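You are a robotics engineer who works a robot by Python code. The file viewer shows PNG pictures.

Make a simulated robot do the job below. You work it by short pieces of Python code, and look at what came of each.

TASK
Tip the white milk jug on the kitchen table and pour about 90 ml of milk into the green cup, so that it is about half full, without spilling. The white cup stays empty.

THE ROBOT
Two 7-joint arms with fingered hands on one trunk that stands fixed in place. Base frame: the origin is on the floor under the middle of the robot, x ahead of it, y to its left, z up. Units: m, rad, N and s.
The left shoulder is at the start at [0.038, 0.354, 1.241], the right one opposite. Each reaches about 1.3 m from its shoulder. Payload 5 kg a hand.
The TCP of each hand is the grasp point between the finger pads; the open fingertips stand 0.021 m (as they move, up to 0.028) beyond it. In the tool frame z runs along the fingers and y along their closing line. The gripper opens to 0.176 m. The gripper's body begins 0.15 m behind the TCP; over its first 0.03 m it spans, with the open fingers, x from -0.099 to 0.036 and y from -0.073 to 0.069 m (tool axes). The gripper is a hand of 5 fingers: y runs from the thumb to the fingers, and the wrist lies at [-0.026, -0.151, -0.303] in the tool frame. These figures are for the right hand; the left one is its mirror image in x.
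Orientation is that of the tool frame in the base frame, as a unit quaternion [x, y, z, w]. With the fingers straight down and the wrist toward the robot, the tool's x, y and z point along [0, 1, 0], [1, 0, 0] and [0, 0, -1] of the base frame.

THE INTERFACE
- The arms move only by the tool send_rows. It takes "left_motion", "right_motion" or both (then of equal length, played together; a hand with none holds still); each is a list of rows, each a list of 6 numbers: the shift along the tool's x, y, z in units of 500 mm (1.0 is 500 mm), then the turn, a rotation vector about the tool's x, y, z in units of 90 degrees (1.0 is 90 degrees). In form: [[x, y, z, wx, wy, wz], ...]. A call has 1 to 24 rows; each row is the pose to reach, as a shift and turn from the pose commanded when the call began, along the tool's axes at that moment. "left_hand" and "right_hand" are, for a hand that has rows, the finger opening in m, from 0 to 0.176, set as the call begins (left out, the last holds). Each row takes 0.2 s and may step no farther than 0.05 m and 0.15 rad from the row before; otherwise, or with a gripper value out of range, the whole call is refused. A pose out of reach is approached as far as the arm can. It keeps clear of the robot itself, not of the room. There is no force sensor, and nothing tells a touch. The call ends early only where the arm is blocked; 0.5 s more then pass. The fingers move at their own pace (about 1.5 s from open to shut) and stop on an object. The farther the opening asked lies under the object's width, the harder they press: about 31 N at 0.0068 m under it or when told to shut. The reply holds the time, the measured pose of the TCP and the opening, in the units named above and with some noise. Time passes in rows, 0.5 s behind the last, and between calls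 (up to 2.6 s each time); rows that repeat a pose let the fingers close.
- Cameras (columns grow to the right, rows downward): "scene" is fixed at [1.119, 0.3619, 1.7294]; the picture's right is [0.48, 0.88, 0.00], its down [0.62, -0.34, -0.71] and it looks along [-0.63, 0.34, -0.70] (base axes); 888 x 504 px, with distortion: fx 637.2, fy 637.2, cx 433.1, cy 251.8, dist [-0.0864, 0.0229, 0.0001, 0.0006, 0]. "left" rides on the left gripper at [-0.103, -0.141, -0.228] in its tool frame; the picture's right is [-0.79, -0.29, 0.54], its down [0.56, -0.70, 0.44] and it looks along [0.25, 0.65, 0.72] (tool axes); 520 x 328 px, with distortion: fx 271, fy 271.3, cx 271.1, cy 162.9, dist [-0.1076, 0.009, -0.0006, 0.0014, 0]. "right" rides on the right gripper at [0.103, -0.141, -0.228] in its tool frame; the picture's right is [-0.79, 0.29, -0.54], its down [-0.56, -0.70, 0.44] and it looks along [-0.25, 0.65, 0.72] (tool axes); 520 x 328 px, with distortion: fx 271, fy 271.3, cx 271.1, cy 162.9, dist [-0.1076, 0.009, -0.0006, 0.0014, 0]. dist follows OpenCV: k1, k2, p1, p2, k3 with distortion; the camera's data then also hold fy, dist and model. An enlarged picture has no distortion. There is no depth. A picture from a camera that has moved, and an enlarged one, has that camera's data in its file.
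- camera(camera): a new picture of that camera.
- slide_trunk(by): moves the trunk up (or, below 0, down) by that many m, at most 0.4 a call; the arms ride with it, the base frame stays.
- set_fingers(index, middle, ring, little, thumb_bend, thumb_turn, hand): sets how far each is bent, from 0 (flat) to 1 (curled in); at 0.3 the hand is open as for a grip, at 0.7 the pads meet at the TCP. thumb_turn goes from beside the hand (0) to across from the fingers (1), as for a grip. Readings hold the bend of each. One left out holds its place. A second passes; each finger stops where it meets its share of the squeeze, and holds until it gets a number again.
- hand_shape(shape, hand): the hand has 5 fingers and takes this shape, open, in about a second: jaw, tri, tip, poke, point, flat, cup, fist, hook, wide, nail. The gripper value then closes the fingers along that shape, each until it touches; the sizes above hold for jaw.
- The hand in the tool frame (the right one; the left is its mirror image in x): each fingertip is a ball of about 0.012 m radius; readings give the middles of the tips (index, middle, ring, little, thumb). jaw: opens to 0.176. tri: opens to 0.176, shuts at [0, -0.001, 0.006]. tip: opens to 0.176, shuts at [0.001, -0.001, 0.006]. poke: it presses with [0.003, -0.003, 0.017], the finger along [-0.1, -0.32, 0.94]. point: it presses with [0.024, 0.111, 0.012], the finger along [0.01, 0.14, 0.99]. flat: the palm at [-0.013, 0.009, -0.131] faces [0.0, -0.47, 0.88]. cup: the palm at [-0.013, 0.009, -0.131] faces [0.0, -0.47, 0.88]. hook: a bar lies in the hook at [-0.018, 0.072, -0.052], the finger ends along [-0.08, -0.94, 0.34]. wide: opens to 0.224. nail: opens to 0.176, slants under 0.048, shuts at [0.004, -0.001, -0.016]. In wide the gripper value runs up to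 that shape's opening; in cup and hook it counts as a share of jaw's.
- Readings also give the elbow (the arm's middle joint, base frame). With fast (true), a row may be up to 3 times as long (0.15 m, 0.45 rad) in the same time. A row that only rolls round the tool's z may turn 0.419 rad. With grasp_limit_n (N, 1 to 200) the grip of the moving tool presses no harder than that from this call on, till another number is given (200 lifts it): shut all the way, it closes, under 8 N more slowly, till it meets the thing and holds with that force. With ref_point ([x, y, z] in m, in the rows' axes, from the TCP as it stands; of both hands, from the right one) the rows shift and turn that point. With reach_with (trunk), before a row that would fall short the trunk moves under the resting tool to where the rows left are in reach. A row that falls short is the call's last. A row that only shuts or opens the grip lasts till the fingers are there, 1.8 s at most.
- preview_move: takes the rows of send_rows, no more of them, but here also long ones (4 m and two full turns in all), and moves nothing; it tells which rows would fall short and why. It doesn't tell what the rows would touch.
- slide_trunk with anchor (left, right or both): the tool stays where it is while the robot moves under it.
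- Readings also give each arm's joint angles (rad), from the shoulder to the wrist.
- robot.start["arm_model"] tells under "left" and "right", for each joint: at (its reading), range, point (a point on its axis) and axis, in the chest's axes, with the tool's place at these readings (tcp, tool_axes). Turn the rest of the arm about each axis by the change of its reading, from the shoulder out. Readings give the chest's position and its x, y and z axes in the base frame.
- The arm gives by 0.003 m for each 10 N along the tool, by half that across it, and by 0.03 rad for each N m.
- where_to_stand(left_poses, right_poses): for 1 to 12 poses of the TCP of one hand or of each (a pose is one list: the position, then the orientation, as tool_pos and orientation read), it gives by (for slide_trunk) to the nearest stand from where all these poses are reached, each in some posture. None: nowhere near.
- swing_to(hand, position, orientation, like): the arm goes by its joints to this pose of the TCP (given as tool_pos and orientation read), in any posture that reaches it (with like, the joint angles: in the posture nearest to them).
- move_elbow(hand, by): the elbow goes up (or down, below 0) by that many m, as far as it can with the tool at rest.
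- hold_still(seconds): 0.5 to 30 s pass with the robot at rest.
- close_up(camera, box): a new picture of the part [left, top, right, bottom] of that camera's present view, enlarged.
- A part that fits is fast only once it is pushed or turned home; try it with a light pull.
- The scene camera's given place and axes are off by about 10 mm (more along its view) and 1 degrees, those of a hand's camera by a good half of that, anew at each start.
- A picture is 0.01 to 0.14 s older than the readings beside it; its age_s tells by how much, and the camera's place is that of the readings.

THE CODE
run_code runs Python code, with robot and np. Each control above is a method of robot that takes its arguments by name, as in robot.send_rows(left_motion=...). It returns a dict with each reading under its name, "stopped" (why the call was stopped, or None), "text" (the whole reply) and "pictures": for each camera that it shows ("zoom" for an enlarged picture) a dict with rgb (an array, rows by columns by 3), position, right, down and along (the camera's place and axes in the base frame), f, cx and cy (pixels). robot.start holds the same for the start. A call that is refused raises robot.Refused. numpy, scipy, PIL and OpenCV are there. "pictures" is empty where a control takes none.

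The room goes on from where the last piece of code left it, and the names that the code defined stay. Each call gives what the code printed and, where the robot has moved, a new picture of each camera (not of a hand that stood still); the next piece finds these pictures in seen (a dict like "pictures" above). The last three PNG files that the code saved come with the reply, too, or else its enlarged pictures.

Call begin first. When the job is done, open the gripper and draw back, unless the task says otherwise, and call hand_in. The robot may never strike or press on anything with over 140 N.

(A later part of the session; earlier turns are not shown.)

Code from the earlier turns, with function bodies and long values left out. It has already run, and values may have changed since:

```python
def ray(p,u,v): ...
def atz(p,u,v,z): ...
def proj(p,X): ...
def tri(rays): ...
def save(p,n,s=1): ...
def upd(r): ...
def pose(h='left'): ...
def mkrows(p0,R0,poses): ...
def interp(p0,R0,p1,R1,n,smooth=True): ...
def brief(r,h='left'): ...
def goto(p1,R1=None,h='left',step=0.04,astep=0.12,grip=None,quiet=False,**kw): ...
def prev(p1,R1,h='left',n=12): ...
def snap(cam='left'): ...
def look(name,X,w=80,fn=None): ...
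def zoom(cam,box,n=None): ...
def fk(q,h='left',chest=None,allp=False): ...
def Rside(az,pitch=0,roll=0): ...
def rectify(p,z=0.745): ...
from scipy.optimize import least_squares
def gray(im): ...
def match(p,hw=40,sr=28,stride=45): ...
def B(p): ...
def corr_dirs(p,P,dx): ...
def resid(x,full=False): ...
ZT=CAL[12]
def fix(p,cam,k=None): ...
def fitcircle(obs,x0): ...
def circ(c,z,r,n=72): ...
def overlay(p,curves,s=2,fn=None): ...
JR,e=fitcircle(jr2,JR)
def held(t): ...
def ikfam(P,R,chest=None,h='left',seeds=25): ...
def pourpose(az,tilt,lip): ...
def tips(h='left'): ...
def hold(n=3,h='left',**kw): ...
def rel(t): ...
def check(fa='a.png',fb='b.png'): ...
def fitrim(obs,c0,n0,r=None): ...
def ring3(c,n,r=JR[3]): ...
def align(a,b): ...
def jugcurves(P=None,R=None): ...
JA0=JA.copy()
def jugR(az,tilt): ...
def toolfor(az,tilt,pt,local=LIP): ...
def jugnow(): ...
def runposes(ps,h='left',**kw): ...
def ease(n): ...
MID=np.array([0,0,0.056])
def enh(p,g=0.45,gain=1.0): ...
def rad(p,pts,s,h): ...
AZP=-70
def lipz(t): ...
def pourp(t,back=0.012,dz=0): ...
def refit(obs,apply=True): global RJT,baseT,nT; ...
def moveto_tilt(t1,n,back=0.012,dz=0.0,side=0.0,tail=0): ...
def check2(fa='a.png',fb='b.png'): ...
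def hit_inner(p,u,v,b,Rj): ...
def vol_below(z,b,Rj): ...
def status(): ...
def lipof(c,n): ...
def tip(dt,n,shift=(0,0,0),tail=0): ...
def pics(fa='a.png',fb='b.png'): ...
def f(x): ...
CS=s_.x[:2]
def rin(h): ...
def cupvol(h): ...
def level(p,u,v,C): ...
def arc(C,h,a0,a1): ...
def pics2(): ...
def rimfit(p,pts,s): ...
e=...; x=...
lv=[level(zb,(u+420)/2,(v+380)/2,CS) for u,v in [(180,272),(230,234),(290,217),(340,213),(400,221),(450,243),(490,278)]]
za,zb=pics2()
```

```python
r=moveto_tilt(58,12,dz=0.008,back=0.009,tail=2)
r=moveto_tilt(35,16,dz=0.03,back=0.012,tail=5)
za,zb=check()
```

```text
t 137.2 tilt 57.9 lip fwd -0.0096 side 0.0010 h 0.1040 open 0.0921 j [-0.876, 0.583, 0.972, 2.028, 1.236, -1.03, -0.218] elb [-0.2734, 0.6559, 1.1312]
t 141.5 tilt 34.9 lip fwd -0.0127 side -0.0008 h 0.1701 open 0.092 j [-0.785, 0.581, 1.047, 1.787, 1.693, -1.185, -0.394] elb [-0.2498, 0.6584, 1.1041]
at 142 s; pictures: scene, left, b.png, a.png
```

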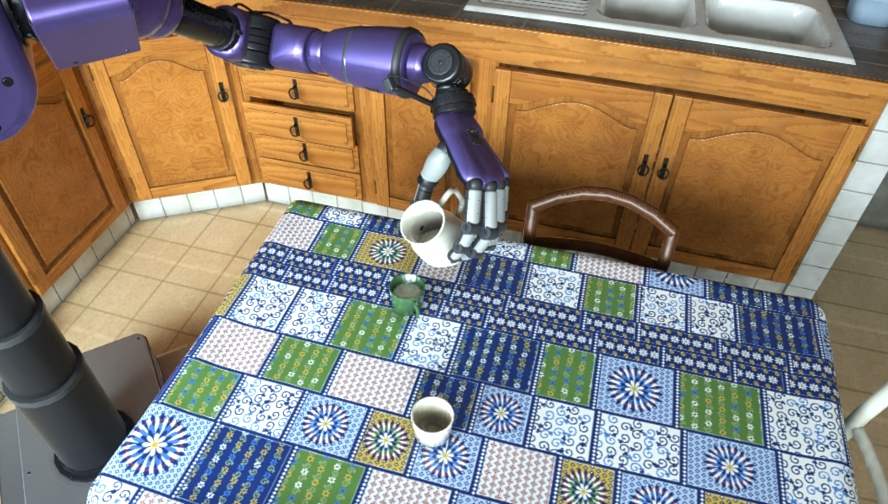

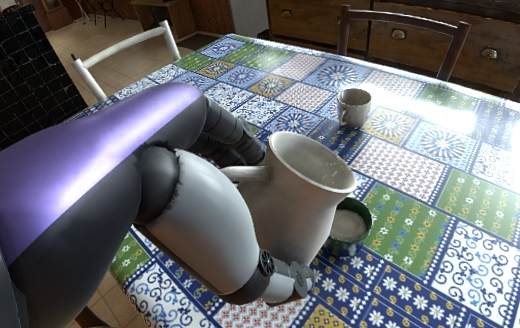

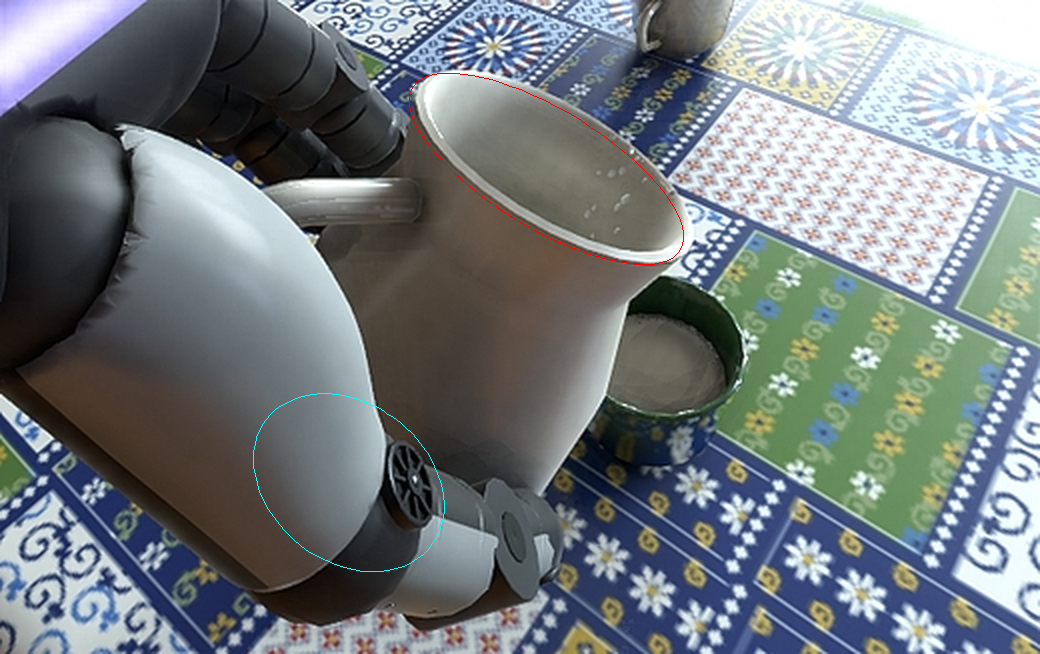

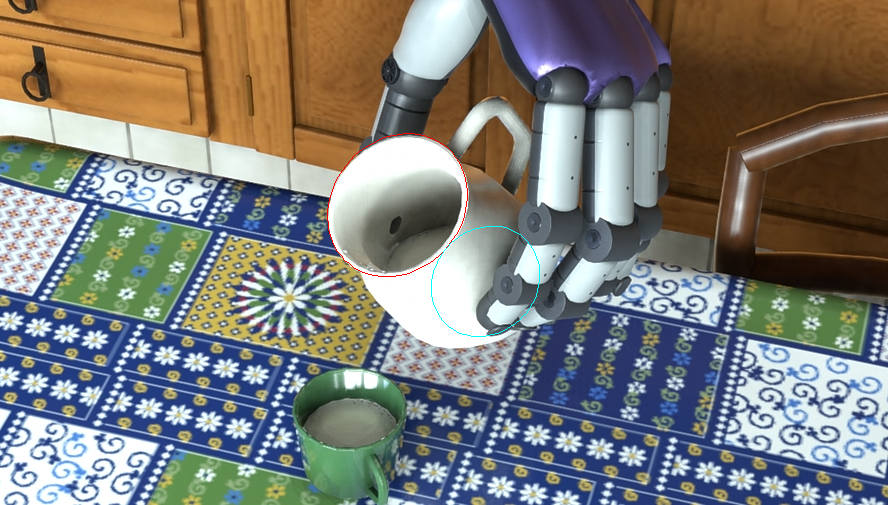

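```python
b,Rj,t0,l_=jugnow();Ma=b+Rj.apply(MID);Mb=np.array([Ma[0],Ma[1]+0.01,ZT+0.16]);Mc=JA0+[0,0,0.14];Md=JA0+[0,0,0.056+0.03];AZF=-48
r=runposes([toolfor(AZP,t0+(35-t0)*s,Ma+(Mb-Ma)*s,MID) for s in ease(8)])
r=runposes([toolfor(AZP+(AZF-AZP)*s,35,Mb+(Mc-Mb)*s,MID) for s in ease(24)]);brief(r)
r=runposes([toolfor(AZF,35*(1-s),Mc+(Md-Mc)*s,MID) for s in ease(18)]);r=hold(3);brief(r)
print(jugnow()[0]-JA0,jugnow()[2])
za,zb=check()
```

```text
t 149.2 stopped None pos [0.6903, 0.8623, 0.9058] q [0.465, 0.851, -0.084, 0.23] open 0.0921 j [-0.218, 1.0, 0.377, 1.562, 1.171, -0.798, 0.473] elb [-0.003, 0.7797, 1.1373]
t 154.1 stopped None pos [0.6872, 0.8661, 0.8545] q [0.407, 0.747, -0.178, 0.495] open 0.0919 j [-0.035, 0.658, 0.578, 1.143, 1.852, -0.89, -0.269] elb [0.0353, 0.6746, 1.0152]
[-0.00056652  0.00115608  0.03008024] 0.27032899889066775
at 154 s; pictures: scene, left, b.png, a.png
```

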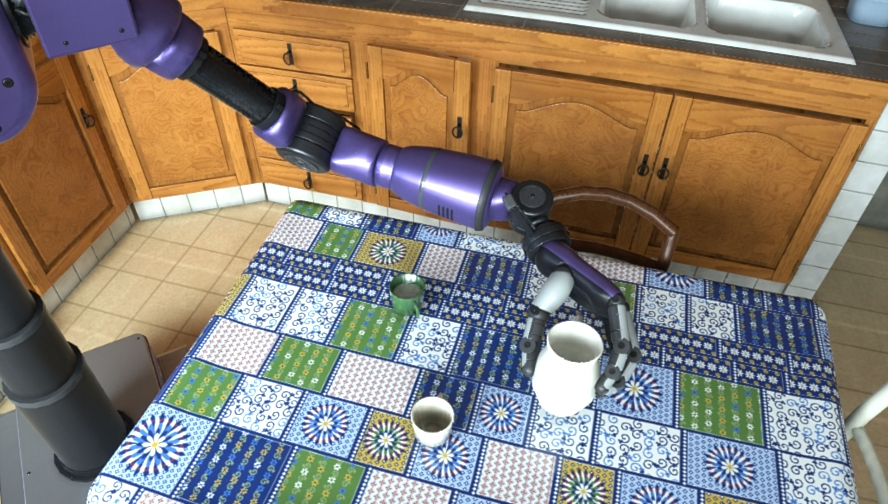

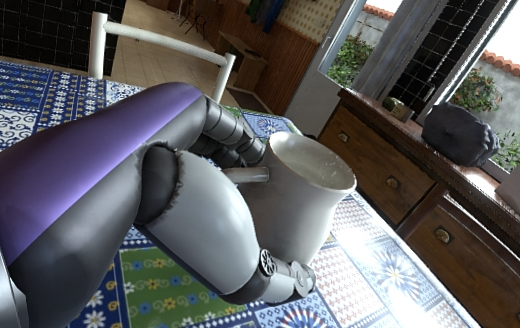

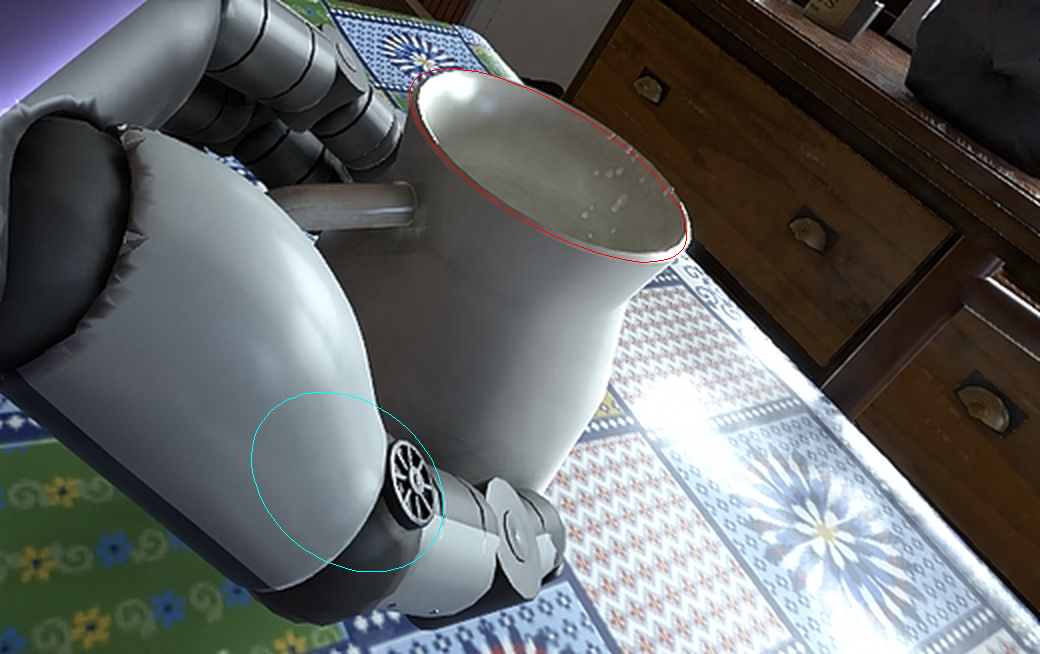

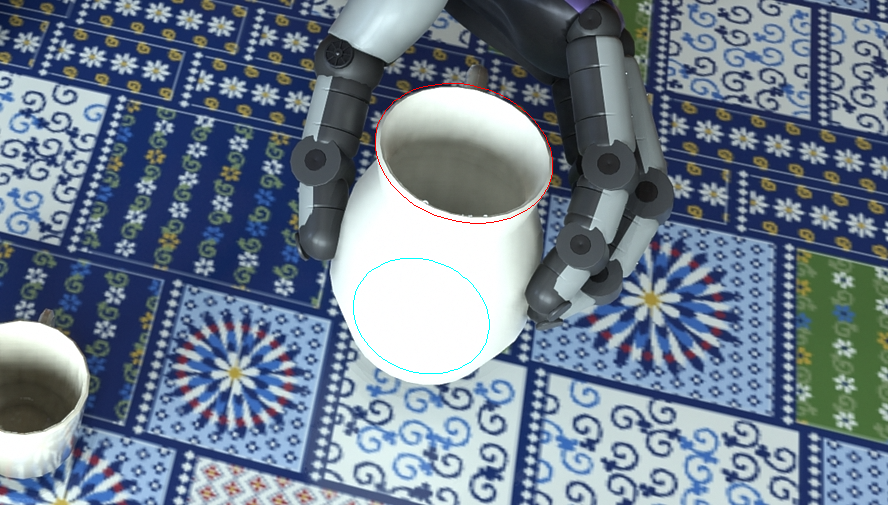

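```python
b,Rj,t0,l_=jugnow();Ma=b+Rj.apply(MID);Me=JA0+[0,0,0.056-0.0005]
r=runposes([toolfor(AZF,1.2*s,Ma+(Me-Ma)*s,MID) for s in ease(14)]);brief(r);print(jugnow()[0]-JA0)
r=hold(4,left_hand=0.0,grasp_limit_n=5);brief(r)
r=hold(5,left_hand=0.17,grasp_limit_n=200);brief(r);print(rel(tips()))
z=fix(zoom('scene',[470,250,680,440]),'scene');overlay(z,[(circ(JR,JR[2],JR[3]),'red')],1,'a.png');
```

```text
t 157.1 stopped None pos [0.6874, 0.8635, 0.8274] q [0.41, 0.749, -0.175, 0.49] open 0.0919 j [-0.009, 0.644, 0.562, 1.082, 1.864, -0.895, -0.342] elb [0.0474, 0.6686, 1.0085]
[-0.00075892 -0.00062215  0.00302873]
t 158.4 stopped None pos [0.6874, 0.8637, 0.8273] q [0.411, 0.749, -0.174, 0.489] open 0.0963 j [-0.009, 0.646, 0.56, 1.082, 1.862, -0.895, -0.344] elb [0.0474, 0.6686, 1.0085]
t 165.1 stopped None pos [0.69, 0.8631, 0.8246] q [0.41, 0.749, -0.176, 0.49] open 0.1657 j [-0.005, 0.644, 0.559, 1.079, 1.862, -0.897, -0.344] elb [0.0476, 0.668, 1.0081]
[[ 0.033   0.0945  0.0861  0.1001]
 [ 0.0188  0.0997  0.0609  0.1015]
 [ 0.0017  0.1085  0.0385  0.1085]
 [-0.0386  0.1126  0.0282  0.119 ]
 [-0.0064 -0.0958  0.0524  0.096 ]]
at 165 s; pictures: scene, left, a.png
```

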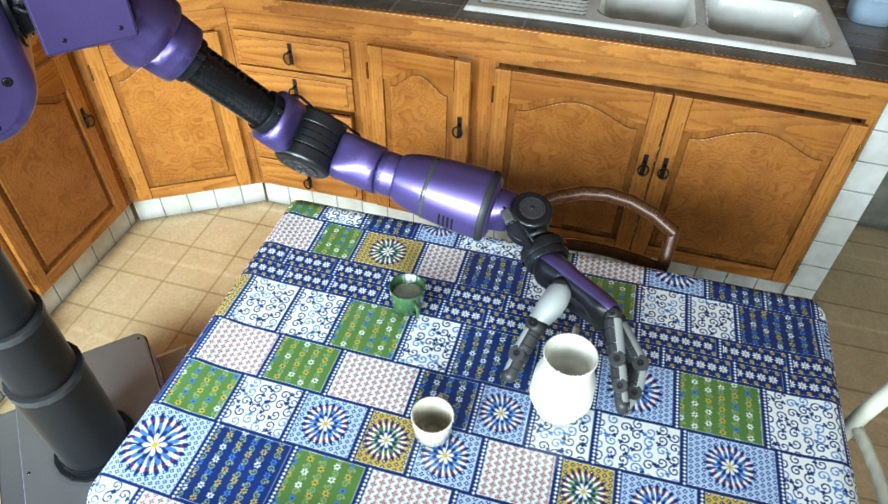

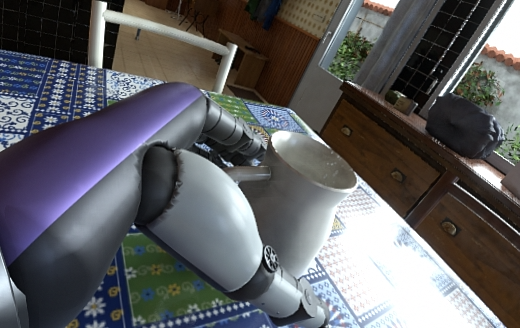

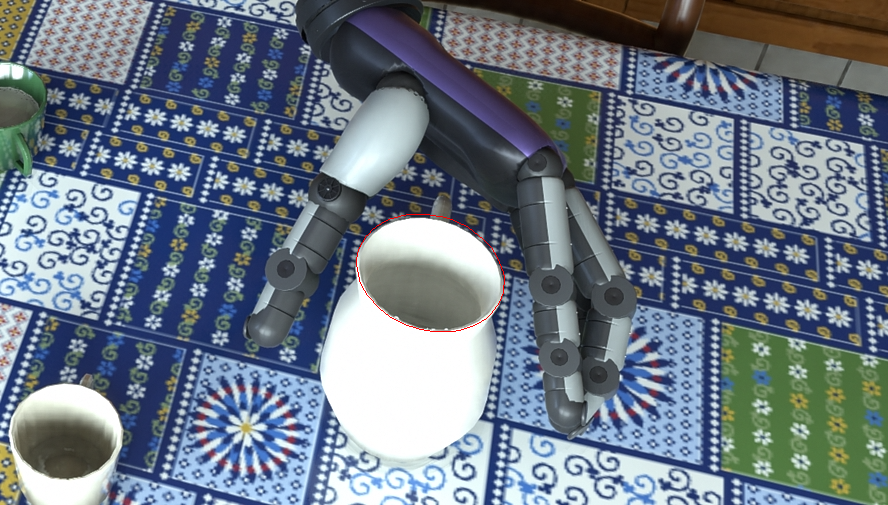

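```python
P,R=pose();f48=np.array([np.cos(np.radians(-48)),np.sin(np.radians(-48)),0])
goto(P-0.11*f48+[0,0,0.06],R,step=0.02)
goto(P-0.15*f48+[0,0,0.26],R,step=0.035)
goto([0.42,0.84,1.09],Rside(-75,75))
zs=fix(zoom('scene',[345,245,493,329]),'scene')
overlay(zs,[(arc(CS,0.037,80,230),'red')],1,'a.png')
zoom('scene',[360,310,640,470],'b.png')
p=snap();c=proj(p,[0.35,0.76,0.78])[0];print(c)
zl2=zoom('left',[c[0]-75,c[1]-50,c[0]+75,c[1]+50],'c.png')
```

```text
t 167.6 stopped None pos [0.615, 0.944, 0.8842] q [0.41, 0.749, -0.176, 0.49] open 0.1657 j [-0.105, 0.749, 0.689, 1.051, 1.936, -1.018, -0.33] elb [0.0094, 0.7098, 1.046]
t 170.0 stopped None pos [0.5888, 0.9752, 1.0834] q [0.411, 0.75, -0.175, 0.489] open 0.1657 j [-0.298, 0.904, 0.878, 1.292, 1.932, -1.04, -0.002] elb [-0.0418, 0.7632, 1.1145]
t 172.7 stopped None pos [0.422, 0.8388, 1.0926] q [0.602, 0.788, -0.078, 0.106] open 0.1657 j [-0.817, 0.902, 1.25, 1.997, 1.47, -1.318, 0.138] elb [-0.1764, 0.7673, 1.1986]
[372.22471119 318.88704906]
at 173 s; pictures: scene, left, a.png, b.png, c.png
```

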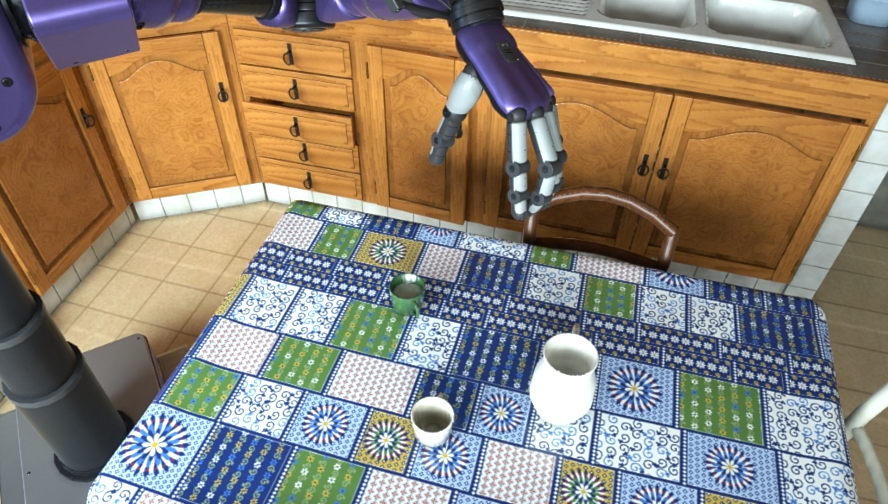

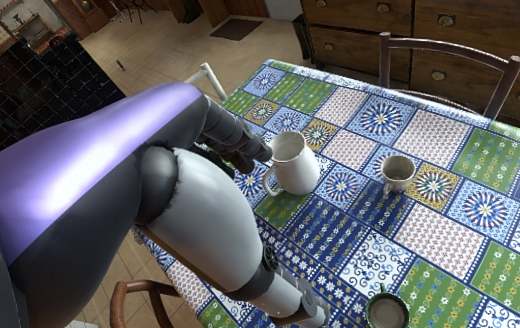

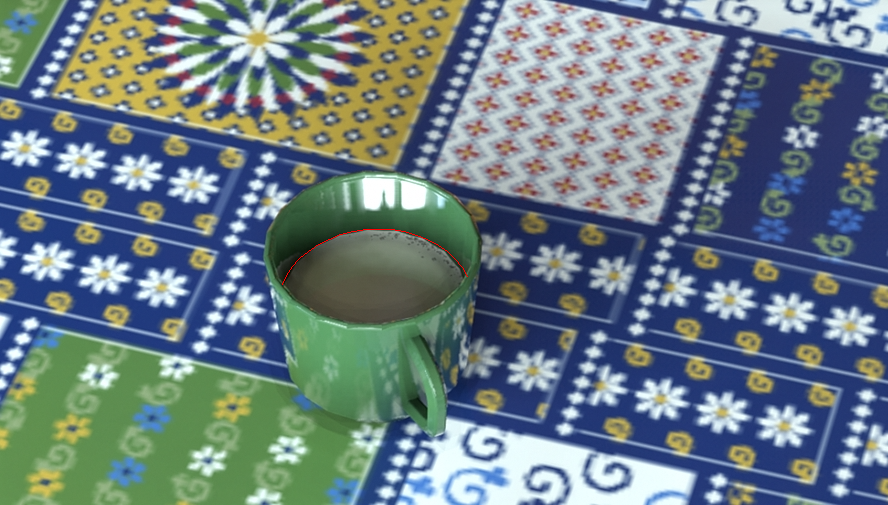

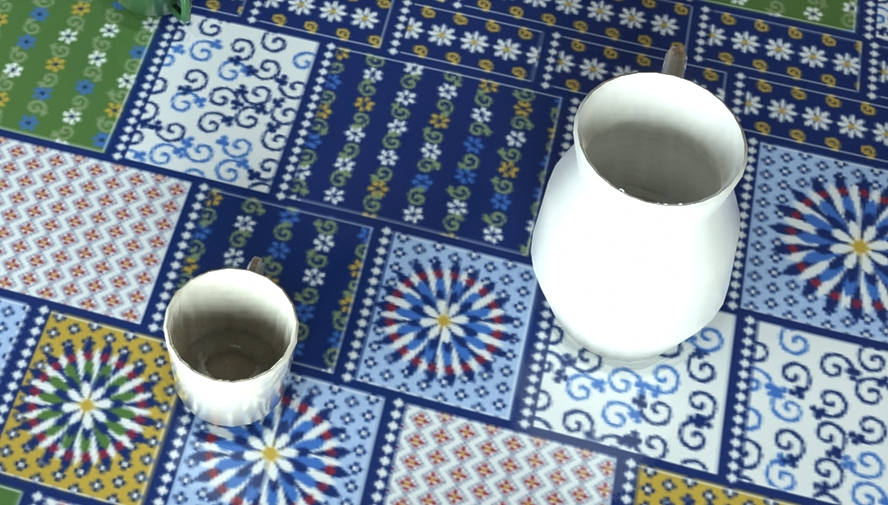

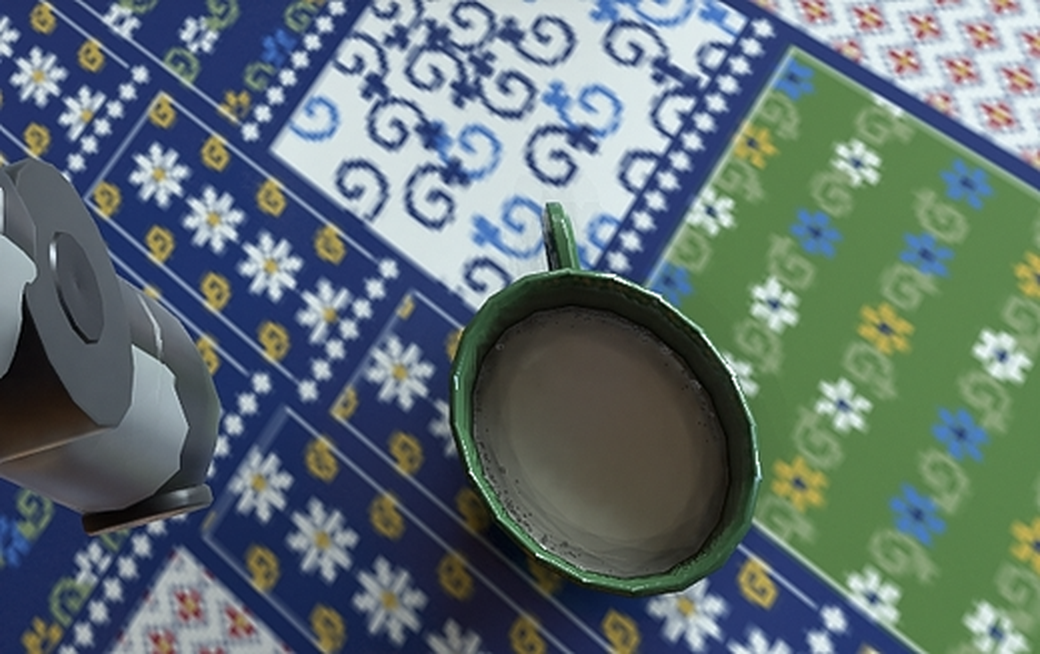

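```python
q=fix(zl2,'left');pts=[(474,400),(490,345),(530,312),(570,305),(630,318),(690,365),(722,430),(727,480),(715,540),(680,570),(640,577),(580,568),(510,515),(480,455)]
def f(x): return [np.hypot(*(atz(q,u/2,v/2,ZT+0.037)[:2]-x[:2]))-x[2] for u,v in pts]
s_=least_squares(f,[0.35,0.736,0.03]);print(s_.x,np.round(s_.fun*1000,1),rin(0.037))
print(rimfit(q,[(450,385),(462,330),(492,295),(535,272),(578,268),(630,278),(680,310),(725,360),(752,420),(762,480),(750,535),(718,578),(660,596),(610,592),(550,570),(490,515),(462,460)],2))
rs=s_.x[2]
for h0,r0 in ((0.005,0.0295),(0.0065,0.029),(0.008,0.028)): print(h0,r0,np.pi*(0.037-h0)*(r0*r0+r0*rs+rs*rs)/3*1e6)
```

```text
[0.34851134 0.73608244 0.03083816] [-0.4  0.4  0.5  0.   0.1 -0.  -0.6 -0.8  0.9  0.7 -0.2 -0.1 -0.1 -0.4] 0.03179090909090909
(array([0.34837202, 0.73617682, 0.03572384]), array([-0.2,  0.6,  0.2,  0.2,  0. ,  0.3, -0.4, -0.6, -0.7,  0.1,  0.6,
        1.1, -0. , -0.6, -0.2, -0.1, -0.4]))
0.005 0.0295 91.51561297119363
0.0065 0.029 85.79910938863948
0.008 0.028 78.91194775734056
at 173 s; pictures: none, as the robot has not moved
```

Request:
hand_in()

```text
Handed in.
```

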